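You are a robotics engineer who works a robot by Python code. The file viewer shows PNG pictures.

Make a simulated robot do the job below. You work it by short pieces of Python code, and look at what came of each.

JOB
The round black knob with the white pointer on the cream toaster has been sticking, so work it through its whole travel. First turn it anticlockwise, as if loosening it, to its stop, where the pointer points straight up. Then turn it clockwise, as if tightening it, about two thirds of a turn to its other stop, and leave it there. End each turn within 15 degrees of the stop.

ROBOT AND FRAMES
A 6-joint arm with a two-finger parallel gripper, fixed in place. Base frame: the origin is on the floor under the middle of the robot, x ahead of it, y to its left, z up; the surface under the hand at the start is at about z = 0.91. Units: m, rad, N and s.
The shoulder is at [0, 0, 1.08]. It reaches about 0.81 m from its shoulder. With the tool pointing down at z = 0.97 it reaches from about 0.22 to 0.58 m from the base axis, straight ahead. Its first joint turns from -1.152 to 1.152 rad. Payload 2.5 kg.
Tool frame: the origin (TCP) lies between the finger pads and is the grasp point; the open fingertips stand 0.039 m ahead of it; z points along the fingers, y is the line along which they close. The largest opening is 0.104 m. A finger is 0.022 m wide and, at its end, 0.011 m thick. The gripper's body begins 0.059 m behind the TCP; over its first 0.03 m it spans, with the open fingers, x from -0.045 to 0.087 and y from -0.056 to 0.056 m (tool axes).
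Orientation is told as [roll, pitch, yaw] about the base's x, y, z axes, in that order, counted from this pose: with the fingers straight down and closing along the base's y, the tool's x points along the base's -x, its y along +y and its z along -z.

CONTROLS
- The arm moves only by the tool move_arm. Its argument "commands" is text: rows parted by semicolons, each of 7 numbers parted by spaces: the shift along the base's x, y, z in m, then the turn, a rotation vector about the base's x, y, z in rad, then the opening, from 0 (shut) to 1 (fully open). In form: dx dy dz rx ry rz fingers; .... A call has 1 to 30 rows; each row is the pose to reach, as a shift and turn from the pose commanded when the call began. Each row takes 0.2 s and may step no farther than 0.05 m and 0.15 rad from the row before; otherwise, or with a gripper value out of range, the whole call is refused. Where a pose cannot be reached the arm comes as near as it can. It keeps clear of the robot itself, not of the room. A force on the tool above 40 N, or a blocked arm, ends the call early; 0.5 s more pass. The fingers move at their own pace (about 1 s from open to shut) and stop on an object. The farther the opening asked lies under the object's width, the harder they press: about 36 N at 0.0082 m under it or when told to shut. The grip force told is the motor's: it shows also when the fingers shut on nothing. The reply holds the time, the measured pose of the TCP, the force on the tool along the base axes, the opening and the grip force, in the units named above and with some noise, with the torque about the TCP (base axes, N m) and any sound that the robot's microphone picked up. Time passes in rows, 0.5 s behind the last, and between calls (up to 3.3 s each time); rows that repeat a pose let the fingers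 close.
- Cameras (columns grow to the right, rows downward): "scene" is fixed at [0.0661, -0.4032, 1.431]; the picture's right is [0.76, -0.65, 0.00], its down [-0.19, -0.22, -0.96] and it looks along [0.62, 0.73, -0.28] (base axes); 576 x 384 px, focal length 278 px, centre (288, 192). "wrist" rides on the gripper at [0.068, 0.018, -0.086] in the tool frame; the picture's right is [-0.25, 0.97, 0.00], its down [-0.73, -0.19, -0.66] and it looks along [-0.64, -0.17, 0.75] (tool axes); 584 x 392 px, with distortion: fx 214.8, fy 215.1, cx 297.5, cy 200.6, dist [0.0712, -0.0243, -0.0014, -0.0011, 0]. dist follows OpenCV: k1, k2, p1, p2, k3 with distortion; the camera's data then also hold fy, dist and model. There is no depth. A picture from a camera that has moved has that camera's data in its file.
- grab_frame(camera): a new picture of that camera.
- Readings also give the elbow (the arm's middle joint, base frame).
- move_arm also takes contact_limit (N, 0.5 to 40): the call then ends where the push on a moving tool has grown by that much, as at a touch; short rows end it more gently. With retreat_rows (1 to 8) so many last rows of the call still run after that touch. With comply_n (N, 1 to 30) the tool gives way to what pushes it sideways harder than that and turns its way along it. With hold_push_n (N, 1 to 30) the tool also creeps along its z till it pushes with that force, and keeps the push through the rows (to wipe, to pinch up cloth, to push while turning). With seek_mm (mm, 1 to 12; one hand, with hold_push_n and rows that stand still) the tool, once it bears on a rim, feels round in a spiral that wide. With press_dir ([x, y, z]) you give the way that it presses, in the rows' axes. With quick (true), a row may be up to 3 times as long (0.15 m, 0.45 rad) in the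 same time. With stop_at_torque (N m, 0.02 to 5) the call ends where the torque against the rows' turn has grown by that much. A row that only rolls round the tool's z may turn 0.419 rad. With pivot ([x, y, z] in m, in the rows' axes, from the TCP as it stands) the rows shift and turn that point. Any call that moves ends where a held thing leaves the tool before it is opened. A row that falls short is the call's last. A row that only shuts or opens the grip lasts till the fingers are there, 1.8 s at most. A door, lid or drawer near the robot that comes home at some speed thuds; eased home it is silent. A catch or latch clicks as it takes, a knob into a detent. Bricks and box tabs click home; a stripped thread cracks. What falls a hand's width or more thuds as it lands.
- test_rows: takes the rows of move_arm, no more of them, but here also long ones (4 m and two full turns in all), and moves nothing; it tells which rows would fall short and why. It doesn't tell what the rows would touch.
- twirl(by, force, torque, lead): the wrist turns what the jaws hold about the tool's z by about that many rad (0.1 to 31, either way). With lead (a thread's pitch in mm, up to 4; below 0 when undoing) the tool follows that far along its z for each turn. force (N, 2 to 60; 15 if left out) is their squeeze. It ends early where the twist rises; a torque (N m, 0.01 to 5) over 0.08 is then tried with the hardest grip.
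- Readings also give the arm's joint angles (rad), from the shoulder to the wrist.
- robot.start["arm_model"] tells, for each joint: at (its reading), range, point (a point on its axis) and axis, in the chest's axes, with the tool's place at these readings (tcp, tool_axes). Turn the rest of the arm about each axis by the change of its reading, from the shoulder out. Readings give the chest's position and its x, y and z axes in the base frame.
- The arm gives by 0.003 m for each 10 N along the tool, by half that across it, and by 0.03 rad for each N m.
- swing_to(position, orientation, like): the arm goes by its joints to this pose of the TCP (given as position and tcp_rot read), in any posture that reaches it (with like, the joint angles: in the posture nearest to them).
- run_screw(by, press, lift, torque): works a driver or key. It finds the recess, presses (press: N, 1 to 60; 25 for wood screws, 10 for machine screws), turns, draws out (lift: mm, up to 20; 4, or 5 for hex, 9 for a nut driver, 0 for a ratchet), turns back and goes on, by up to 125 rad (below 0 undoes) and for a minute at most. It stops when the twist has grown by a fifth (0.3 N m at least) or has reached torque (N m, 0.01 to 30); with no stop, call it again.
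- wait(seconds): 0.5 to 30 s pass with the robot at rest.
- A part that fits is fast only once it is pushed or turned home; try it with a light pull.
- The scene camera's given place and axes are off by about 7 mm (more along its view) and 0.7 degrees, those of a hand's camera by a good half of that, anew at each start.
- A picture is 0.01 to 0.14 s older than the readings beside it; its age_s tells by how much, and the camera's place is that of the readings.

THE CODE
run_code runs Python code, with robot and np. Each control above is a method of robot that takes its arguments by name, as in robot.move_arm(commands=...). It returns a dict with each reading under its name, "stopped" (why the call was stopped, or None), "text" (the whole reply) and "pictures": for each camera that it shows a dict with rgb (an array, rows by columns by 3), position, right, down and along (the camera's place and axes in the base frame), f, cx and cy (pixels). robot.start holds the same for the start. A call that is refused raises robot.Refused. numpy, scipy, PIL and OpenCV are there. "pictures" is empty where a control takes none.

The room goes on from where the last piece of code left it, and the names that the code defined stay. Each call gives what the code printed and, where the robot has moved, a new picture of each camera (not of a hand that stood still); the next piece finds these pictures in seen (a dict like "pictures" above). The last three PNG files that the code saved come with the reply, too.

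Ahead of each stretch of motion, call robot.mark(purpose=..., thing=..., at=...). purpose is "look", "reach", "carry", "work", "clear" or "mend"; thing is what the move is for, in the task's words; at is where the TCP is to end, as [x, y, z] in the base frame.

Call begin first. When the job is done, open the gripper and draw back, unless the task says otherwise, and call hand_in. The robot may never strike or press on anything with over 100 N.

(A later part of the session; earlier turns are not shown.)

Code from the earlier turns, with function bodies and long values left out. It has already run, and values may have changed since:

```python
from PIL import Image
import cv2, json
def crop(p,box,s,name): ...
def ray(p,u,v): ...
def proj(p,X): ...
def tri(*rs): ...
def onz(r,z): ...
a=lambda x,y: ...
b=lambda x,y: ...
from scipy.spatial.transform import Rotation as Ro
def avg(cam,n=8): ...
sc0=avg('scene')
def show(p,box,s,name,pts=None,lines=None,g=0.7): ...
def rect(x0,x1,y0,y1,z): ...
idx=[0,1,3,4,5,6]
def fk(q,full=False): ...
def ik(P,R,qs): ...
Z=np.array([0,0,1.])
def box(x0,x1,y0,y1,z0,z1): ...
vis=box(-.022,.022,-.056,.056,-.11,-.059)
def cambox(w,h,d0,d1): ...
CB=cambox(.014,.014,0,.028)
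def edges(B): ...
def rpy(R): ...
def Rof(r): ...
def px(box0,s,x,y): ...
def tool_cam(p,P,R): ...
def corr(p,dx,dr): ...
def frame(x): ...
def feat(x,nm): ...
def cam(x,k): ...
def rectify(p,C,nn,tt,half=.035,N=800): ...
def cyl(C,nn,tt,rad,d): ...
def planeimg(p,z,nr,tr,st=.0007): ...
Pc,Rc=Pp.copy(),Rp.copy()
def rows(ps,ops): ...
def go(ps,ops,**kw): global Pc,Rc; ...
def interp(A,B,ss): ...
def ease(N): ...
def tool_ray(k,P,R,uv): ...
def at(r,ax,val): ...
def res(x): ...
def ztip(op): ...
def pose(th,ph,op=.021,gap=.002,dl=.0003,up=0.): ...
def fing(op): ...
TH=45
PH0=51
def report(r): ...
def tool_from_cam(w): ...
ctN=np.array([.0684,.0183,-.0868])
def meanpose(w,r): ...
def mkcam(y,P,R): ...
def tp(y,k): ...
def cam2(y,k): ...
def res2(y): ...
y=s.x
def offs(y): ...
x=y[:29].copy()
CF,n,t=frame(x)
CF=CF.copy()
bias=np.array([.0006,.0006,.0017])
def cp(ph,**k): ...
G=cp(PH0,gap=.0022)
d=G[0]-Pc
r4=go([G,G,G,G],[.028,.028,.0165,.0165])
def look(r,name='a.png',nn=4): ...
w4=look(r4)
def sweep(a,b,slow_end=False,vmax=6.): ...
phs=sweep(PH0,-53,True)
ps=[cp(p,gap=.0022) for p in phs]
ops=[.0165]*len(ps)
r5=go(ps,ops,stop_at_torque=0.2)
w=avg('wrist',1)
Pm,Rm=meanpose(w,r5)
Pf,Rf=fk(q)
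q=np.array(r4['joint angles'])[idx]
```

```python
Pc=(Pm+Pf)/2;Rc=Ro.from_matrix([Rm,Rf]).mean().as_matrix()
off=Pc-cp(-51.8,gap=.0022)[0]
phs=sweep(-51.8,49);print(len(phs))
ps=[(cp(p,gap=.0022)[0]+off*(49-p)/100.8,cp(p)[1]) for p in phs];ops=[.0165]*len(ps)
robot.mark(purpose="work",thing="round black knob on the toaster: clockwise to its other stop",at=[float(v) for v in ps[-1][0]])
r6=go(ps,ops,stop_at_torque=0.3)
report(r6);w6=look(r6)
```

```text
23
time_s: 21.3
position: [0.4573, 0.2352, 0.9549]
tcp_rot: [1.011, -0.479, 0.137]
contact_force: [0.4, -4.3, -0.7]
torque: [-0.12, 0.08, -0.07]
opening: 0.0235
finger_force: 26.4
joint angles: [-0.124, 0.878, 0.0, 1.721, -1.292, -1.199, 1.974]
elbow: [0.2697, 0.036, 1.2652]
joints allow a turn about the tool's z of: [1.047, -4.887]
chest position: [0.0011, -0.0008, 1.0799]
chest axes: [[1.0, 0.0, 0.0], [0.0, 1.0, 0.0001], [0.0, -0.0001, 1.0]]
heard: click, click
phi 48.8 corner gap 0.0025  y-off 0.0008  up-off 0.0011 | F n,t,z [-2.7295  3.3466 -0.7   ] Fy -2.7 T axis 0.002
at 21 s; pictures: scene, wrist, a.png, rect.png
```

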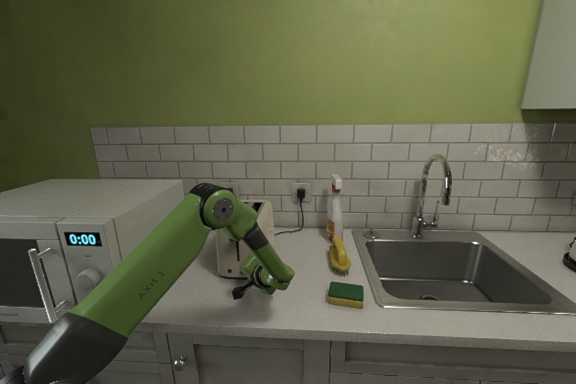

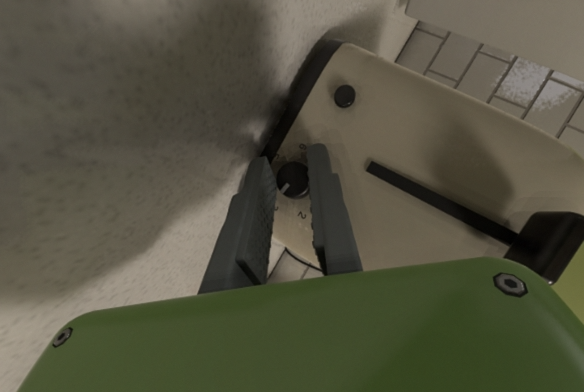

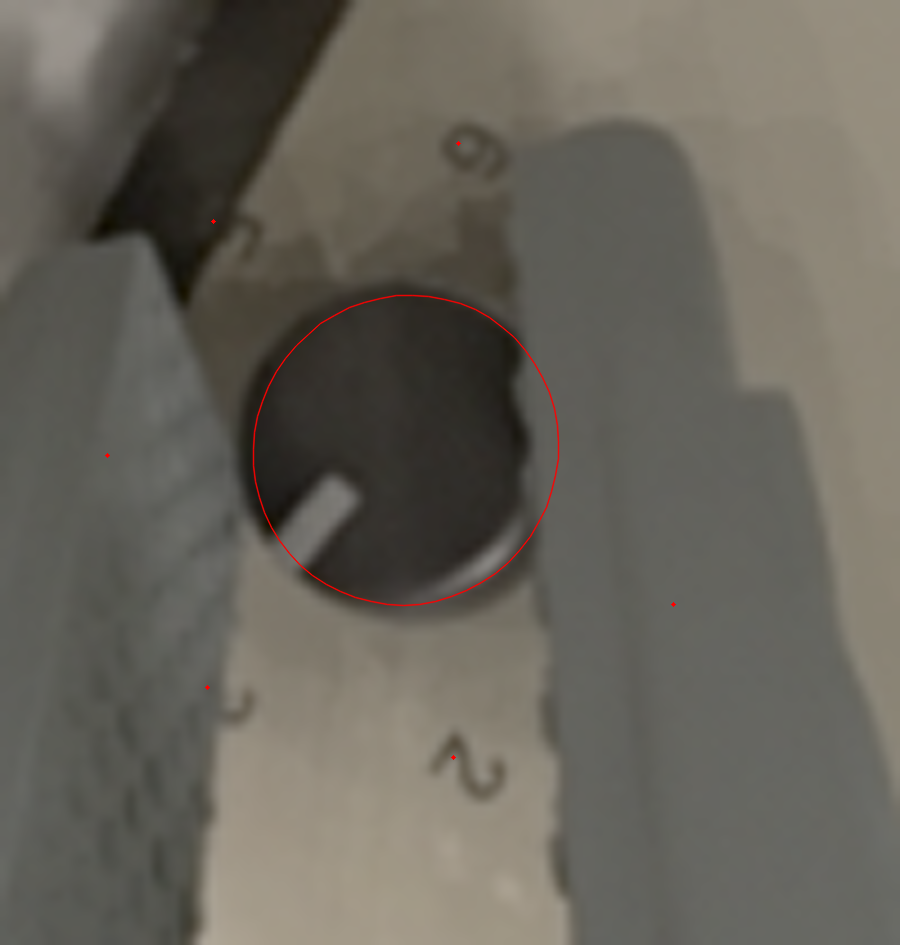

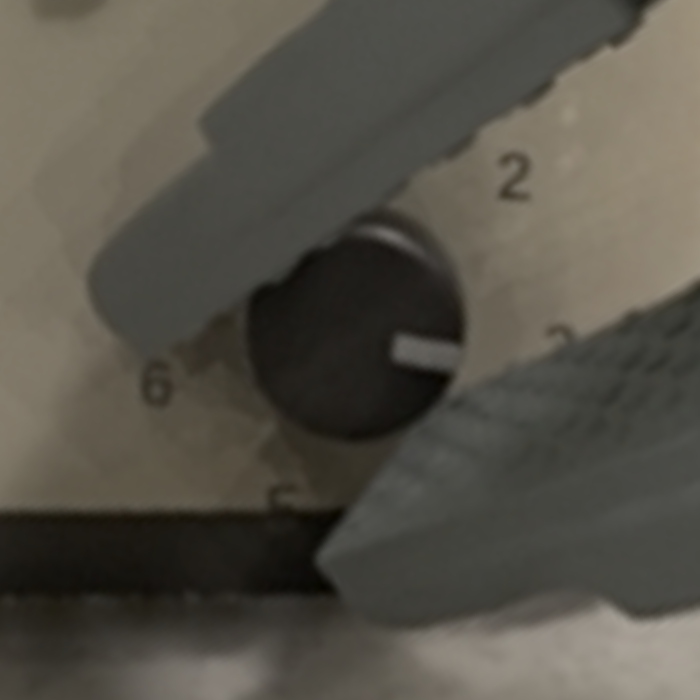

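```python
def regrip(a,b):
    phs=sweep(a,b,vmax=7.5)
    ps=[(Pc,Rc)];ops=[.030]
    for i,p in enumerate(phs):
        k=min(1,(i+1)/2,(len(phs)-1-i)/2)
        P,R=cp(p,gap=.0022);ps.append((P-R[:,2]*.0018*k-np.array([.0004,.0004,.0004])*(a-p)/100,R));ops.append(.030)
    ps+=[ps[-1]]*2;ops+=[.030,.0165]
    robot.mark(purpose="reach",thing="round black knob on the toaster: new grip for the next clockwise stroke",at=[float(v) for v in ps[-1][0]])
    print(len(ps));return go(ps,ops,contact_limit=10)
r7=regrip(49,-50)
report(r7);w7=look(r7)
```

```text
24
time_s: 27.9
position: [0.4464, 0.2455, 0.9545]
tcp_rot: [-1.029, -0.474, 1.427]
contact_force: [-0.4, 1.1, 0.1]
mean force: [-0.54, 0.78, -0.12]
torque: [0.04, 0.0, 0.01]
opening: 0.0236
finger_force: 28.1
joint angles: [-0.703, 0.754, 0.0, 2.112, 0.962, -1.019, -0.956]
elbow: [0.1852, 0.1595, 1.3027]
joints allow a turn about the tool's z of: [3.84, -1.92]
chest position: [0.0011, -0.0007, 1.0799]
chest axes: [[1.0, 0.0, 0.0], [0.0, 1.0, 0.0], [0.0, 0.0, 1.0]]
phi -49.7 corner gap 0.0030  y-off -0.0007  up-off 0.0009 | F n,t,z [ 0.486  -1.0648  0.1   ] Fy 0.6 T axis 0.021
at 28 s; pictures: scene, wrist, a.png, rect.png
```

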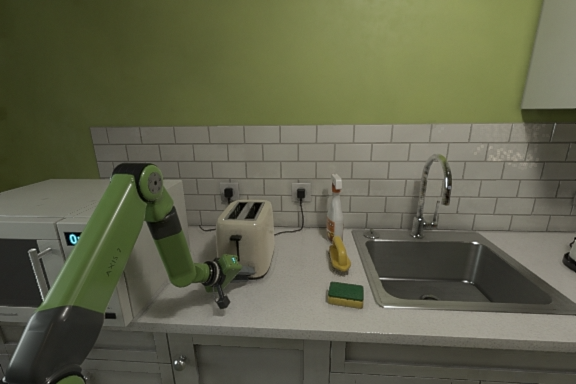

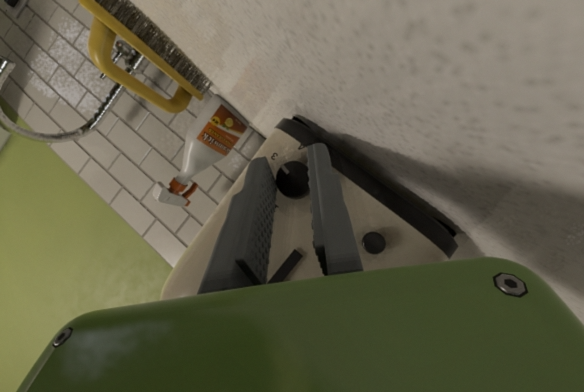

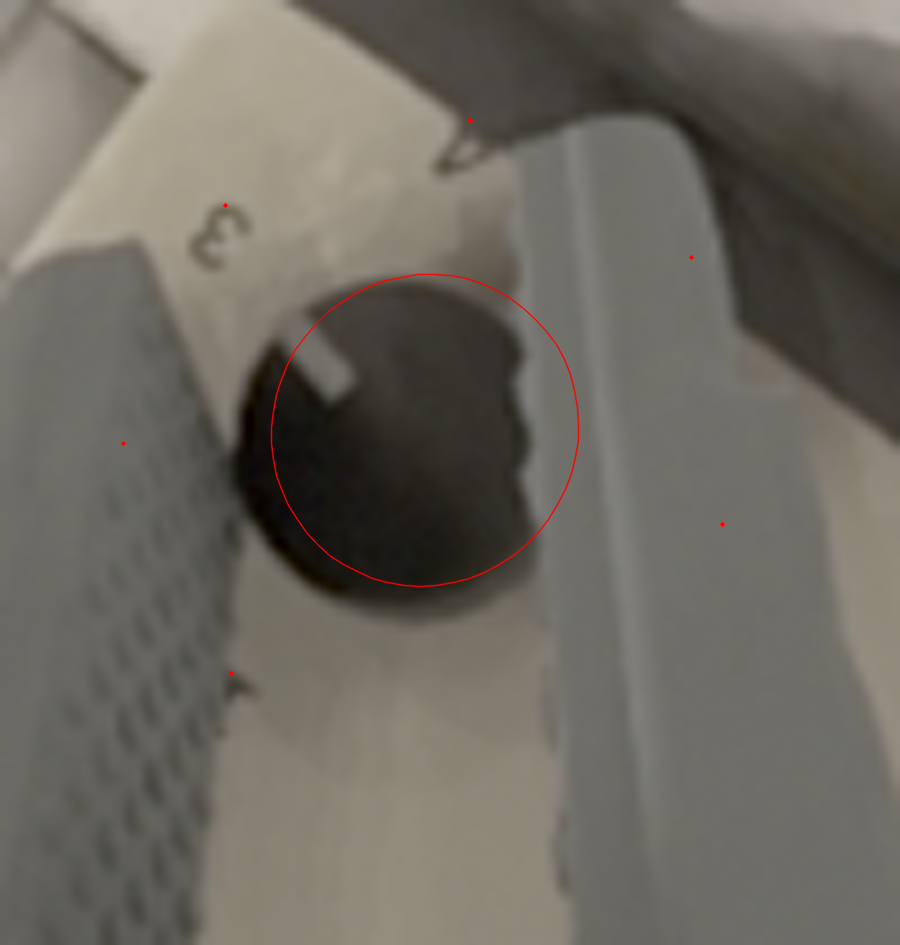

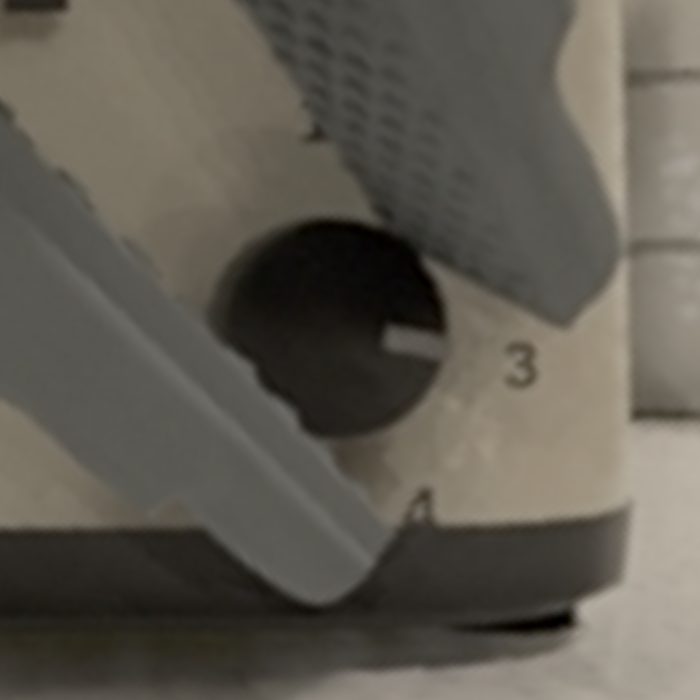

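```python
def stroke(a,b,slow=False,tq=.3):
    off=Pc-cp(a,gap=.0022)[0];end=np.array([0,-.0004,0])
    phs=sweep(a,b,slow)
    ps=[(cp(p,gap=.0022)[0]+off+(end-off)*(p-a)/(b-a),cp(p)[1]) for p in phs]
    robot.mark(purpose="work",thing="round black knob on the toaster: clockwise to its other stop",at=[float(v) for v in ps[-1][0]])
    return go(ps,[.0165]*len(ps),stop_at_torque=tq)
r8=stroke(-50,51)
report(r8);w8=look(r8)
```

```text
time_s: 32.8
position: [0.4576, 0.2353, 0.9533]
tcp_rot: [1.045, -0.453, 0.127]
contact_force: [-3.3, -2.8, -6.6]
torque: [-0.18, 0.09, -0.05]
opening: 0.0232
finger_force: 27.1
joint angles: [-0.117, 0.895, 0.0, 1.703, -1.288, -1.237, 2.018]
elbow: [0.2708, 0.0343, 1.2672]
joints allow a turn about the tool's z of: [0.873, -4.887]
chest position: [0.0011, -0.0007, 1.0799]
chest axes: [[1.0, 0.0, 0.0], [0.0, 1.0, 0.0], [0.0, 0.0, 1.0]]
heard: click, click
phi 51.0 corner gap 0.0023  y-off -0.0001  up-off 0.0000 | F n,t,z [-4.3162 -0.317  -6.6   ] Fy -4.9 T axis -0.017
at 33 s; pictures: scene, wrist, a.png, rect.png
```

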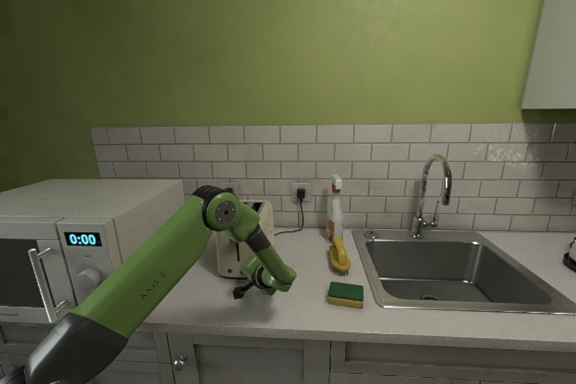

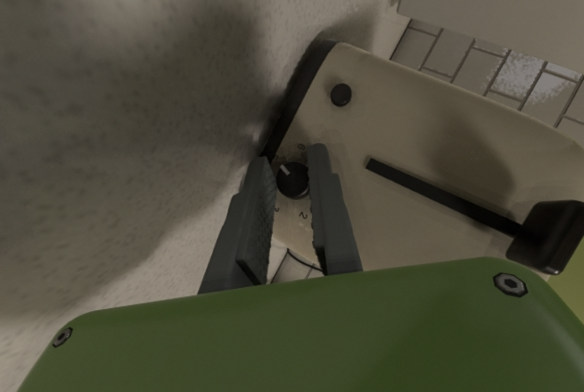

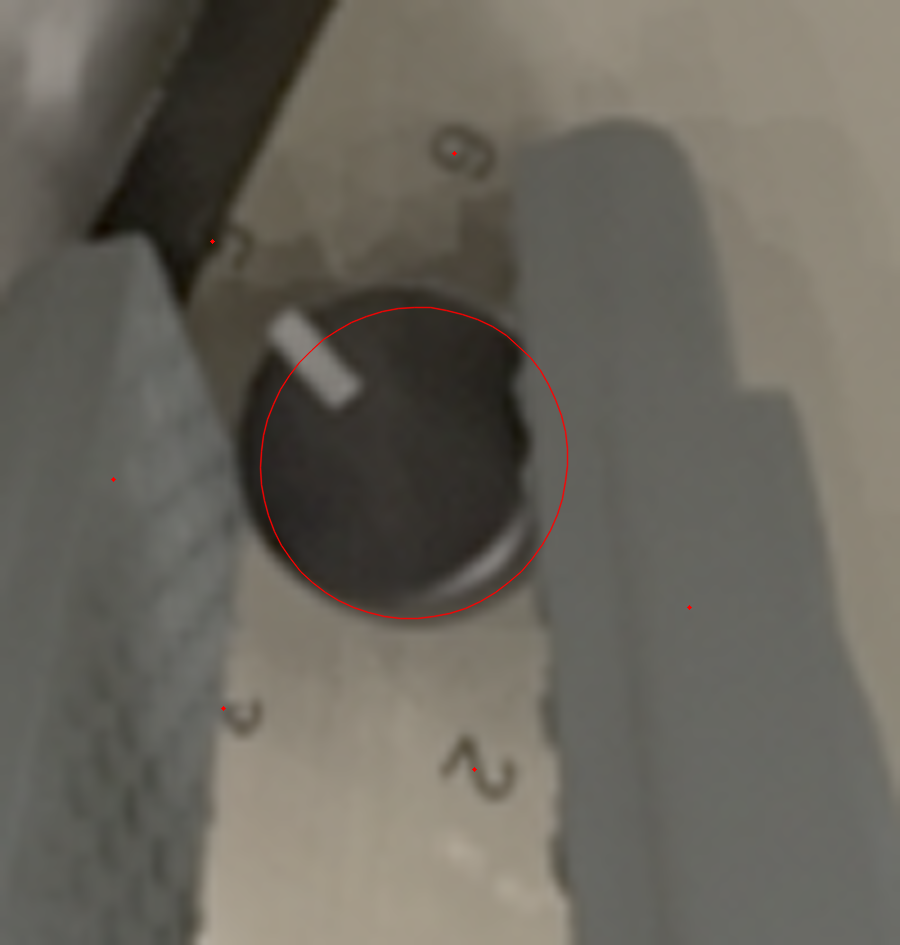

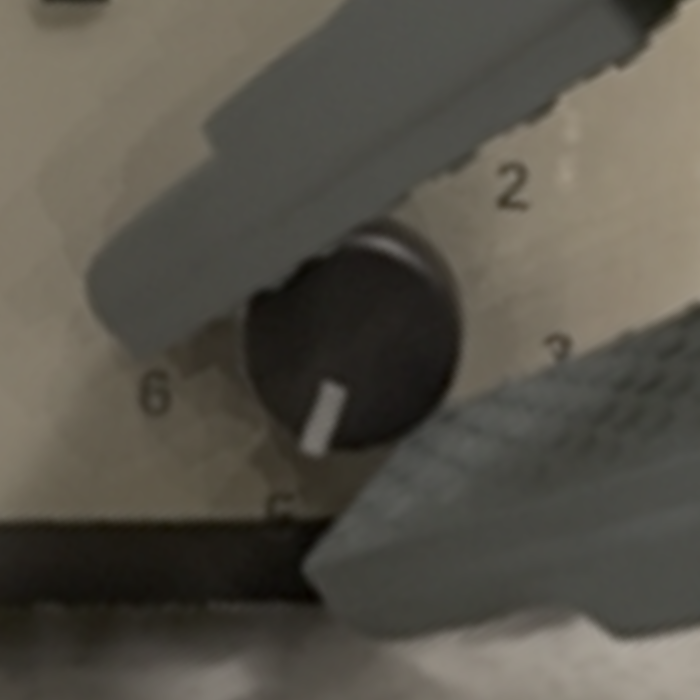

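```python
bias=np.array([.0004,.0003,.0011])
r9=regrip(51,-6)
report(r9);w9=look(r9)
```

```text
15
time_s: 37.8
position: [0.4511, 0.2415, 0.9577]
tcp_rot: [-0.145, -0.782, 0.882]
contact_force: [1.1, 0.2, 0.1]
mean force: [0.22, 0.37, 0.09]
torque: [-0.02, 0.03, 0.05]
opening: 0.0236
finger_force: 27.9
joint angles: [-0.419, 0.63, 0.0, 2.021, -0.48, -0.389, 0.323]
elbow: [0.1988, 0.0868, 1.3326]
joints allow a turn about the tool's z of: [2.618, -3.316]
chest position: [0.0011, -0.0007, 1.0799]
chest axes: [[1.0, 0.0, 0.0], [0.0, 1.0, 0.0], [0.0, 0.0, 1.0]]
phi -5.9 corner gap 0.0024  y-off 0.0003  up-off 0.0012 | F n,t,z [0.9246 0.6286 0.1   ] Fy -0.6 T axis 0.014
at 38 s; pictures: scene, wrist, a.png, rect.png
```

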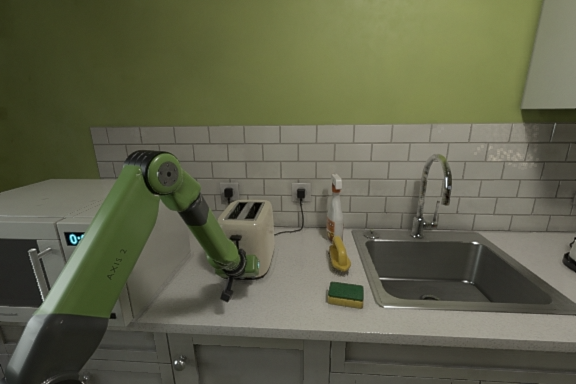

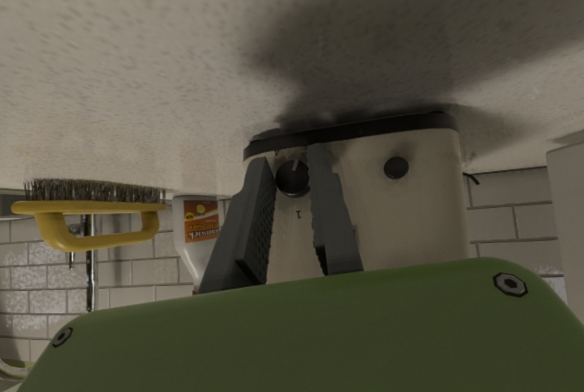

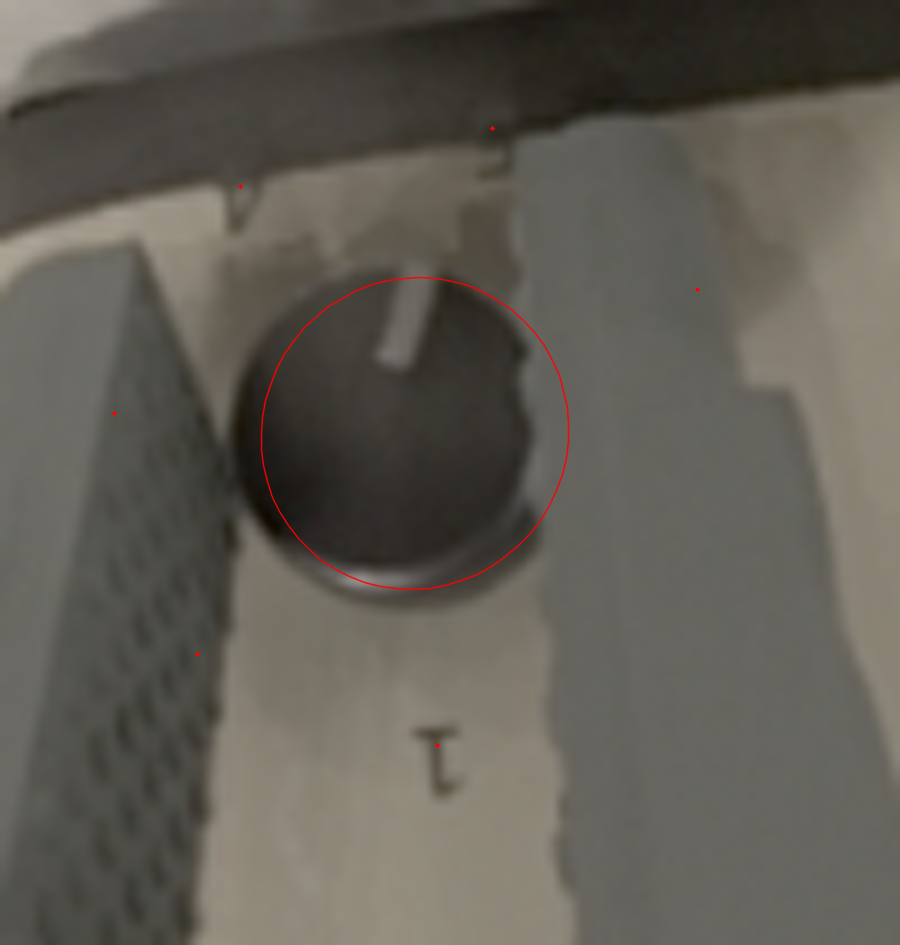

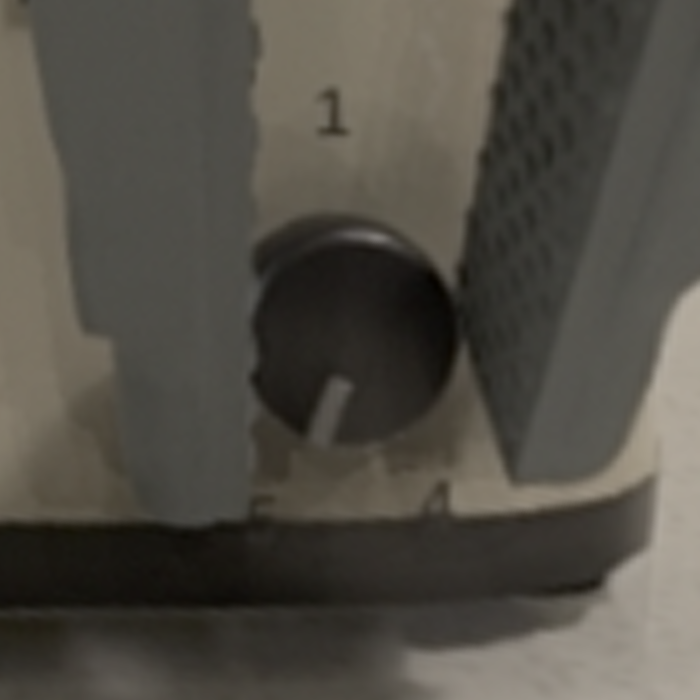

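```python
r10=stroke(-6,51,slow=True,tq=.2)
report(r10);w10=look(r10)
```

```text
time_s: 41.0
position: [0.4581, 0.2352, 0.9556]
tcp_rot: [0.936, -0.531, 0.174]
contact_force: [1.7, -0.4, -0.3]
torque: [0.06, -0.07, 0.03]
opening: 0.0236
finger_force: 27.2
joint angles: [-0.14, 0.846, 0.0, 1.747, -1.311, -1.121, 1.897]
elbow: [0.2609, 0.036, 1.2784]
joints allow a turn about the tool's z of: [1.047, -4.887]
chest position: [0.0011, -0.0007, 1.0799]
chest axes: [[1.0, 0.0, 0.0], [0.0, 1.0, 0.0], [0.0, 0.0, 1.0]]
heard: click
stopped in row 15: the torque grew by the amount asked; the commanded pose is now the measured one
phi 44.0 corner gap 0.0019  y-off 0.0001  up-off 0.0020 | F n,t,z [ 0.9318  1.4771 -0.3   ] Fy -1.3 T axis 0.009
at 41 s; pictures: scene, wrist, a.png, rect.png
```

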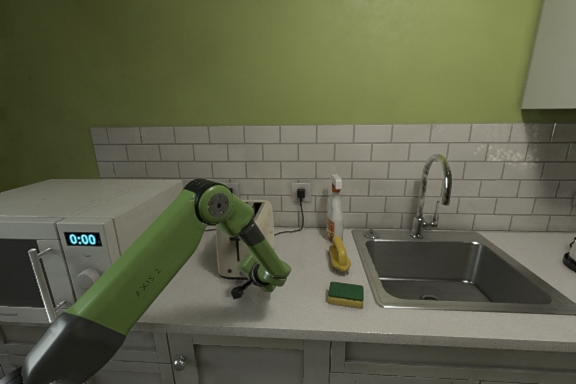

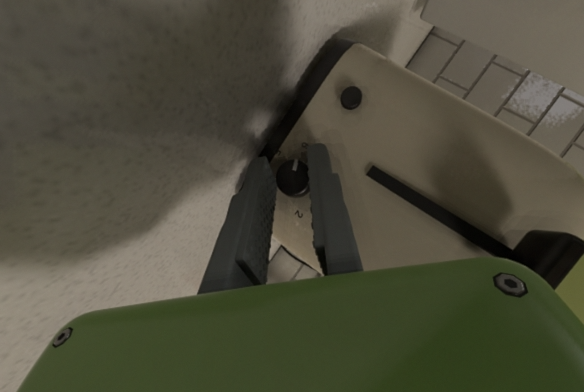

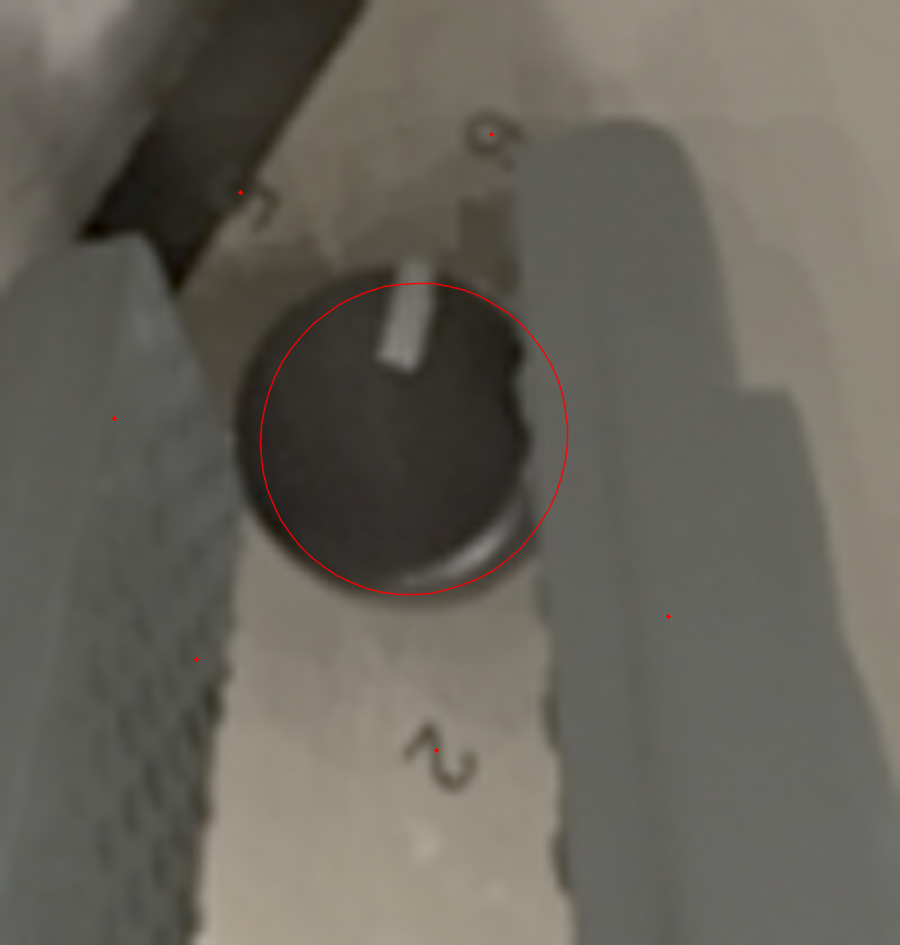

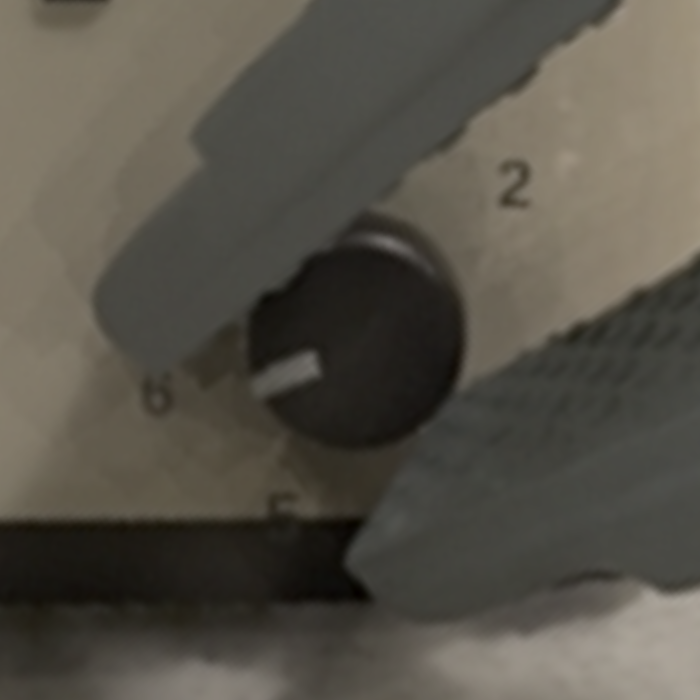

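```python
Pc=np.array(r10['position']);Rc=Rof(r10['tcp_rot'])
E=pose(TH,30,gap=.085,up=.07)
mid_=Pc-Rc[:,2]*.045
ss=ease(11);rot=interp((Pc,Rc),E,ss**2)
ps=[(Pc,Rc)]+[((1-s)**2*Pc+2*s*(1-s)*mid_+s*s*E[0],R) for s,(_,R) in zip(ss,rot)]
ops=[.031]+[.031 if s<.3 else min(.104,.031+(s-.3)*.13) for s in ss]
for (P,R),o in zip(ps,ops):
    A=P+np.r_[fing(o),vis,CB]@R.T;print(round(o,3),round(A[:,2].min()-.9114,3),round(((CF-A)@n).min(),3),end=' | ')
tr=robot.test_rows(commands=rows(ps,ops))['text'];print(tr)
if 'every row' in tr:
    robot.mark(purpose="clear",thing="round black knob on the toaster",at=[float(v) for v in E[0]])
    r11=go(ps,ops)
    w=avg('wrist',4);p=mkcam(x,*meanpose(w,r11));p['rgb']=w['rgb']
    Image.fromarray(rectify(p,CF-n*.010,n,t,.035,700)).save('rect.png')
    Image.fromarray(rectify(p,CF+Z*.05-t*.03,n,t,.11,900)).save('b.png')
    sc3=avg('scene',4)
    Image.fromarray(np.hstack([cv2.resize(q['rgb'][190:290,200:300].astype(np.uint8),None,fx=7,fy=7,interpolation=cv2.INTER_CUBIC) for q in(sc0,sc3)])).save('a.png')
```

```text
0.031 0.007 0.001 | 0.031 0.008 0.002 | 0.031 0.011 0.006 | 0.031 0.016 0.013 | 0.031 0.023 0.021 | 0.048 0.024 0.029 | 0.066 0.027 0.038 | 0.083 0.03 0.048 | 0.098 0.035 0.057 | 0.104 0.042 0.065 | 0.104 0.049 0.071 | 0.104 0.052 0.074 | every row is in reach
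time_s: 44.8
position: [0.3976, 0.1798, 1.023]
tcp_rot: [0.681, -0.664, 0.314]
contact_force: [-0.4, 0.9, 0.5]
torque: [0.0, -0.02, 0.02]
opening: 0.1035
finger_force: 0.1
joint angles: [-0.073, 0.468, 0.0, 2.094, -1.419, -0.955, 1.691]
elbow: [0.1722, 0.0134, 1.3634]
joints allow a turn about the tool's z of: [1.222, -4.712]
chest position: [0.0011, -0.0007, 1.0799]
chest axes: [[1.0, 0.0, 0.0], [0.0, 1.0, 0.0], [0.0, 0.0, 1.0]]
at 45 s; pictures: scene, wrist, rect.png, b.png, a.png
```

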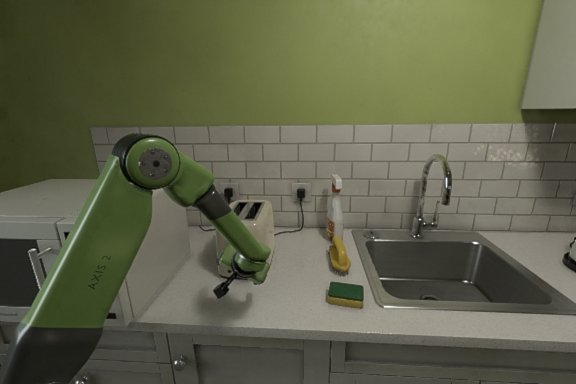

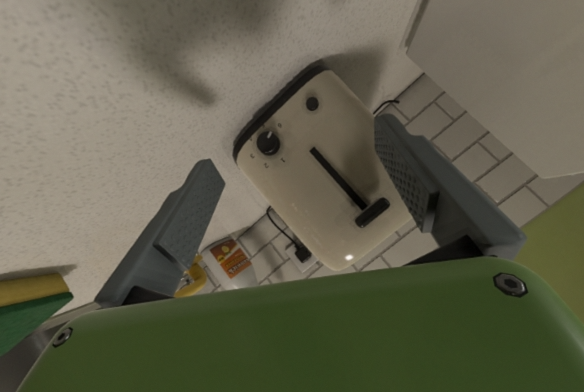

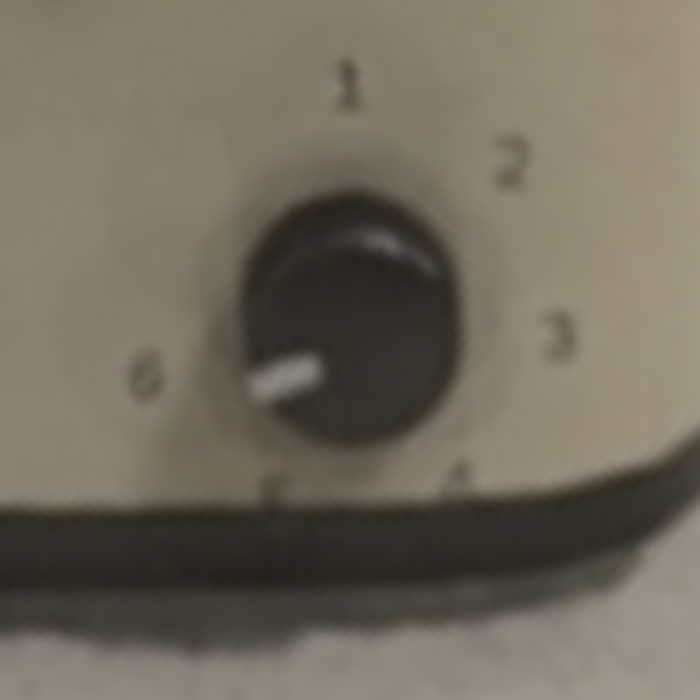

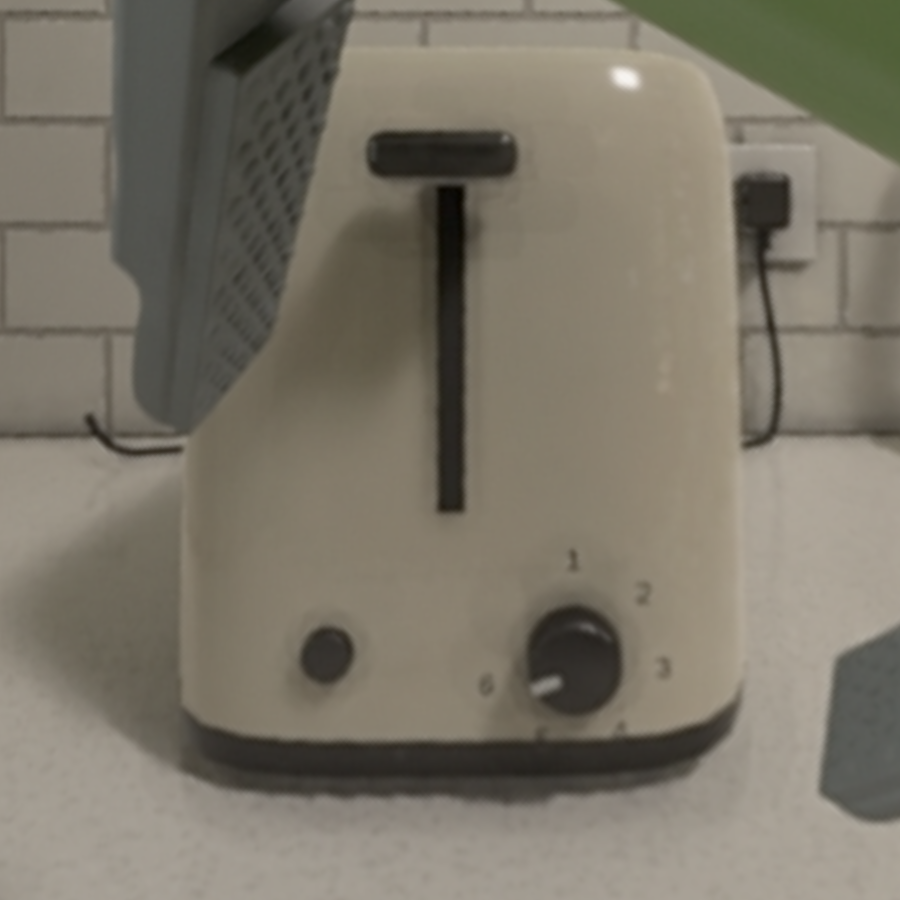

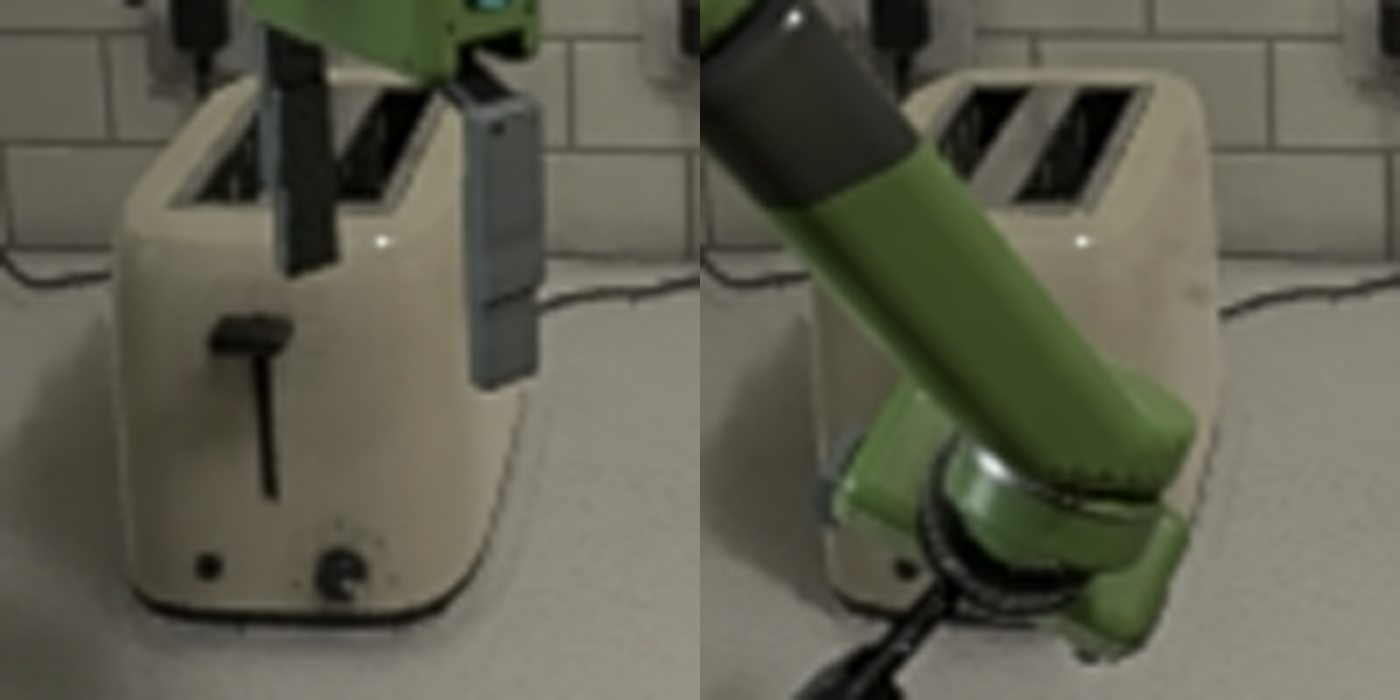

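Request:
hand_in()

```text
Handed in.
```

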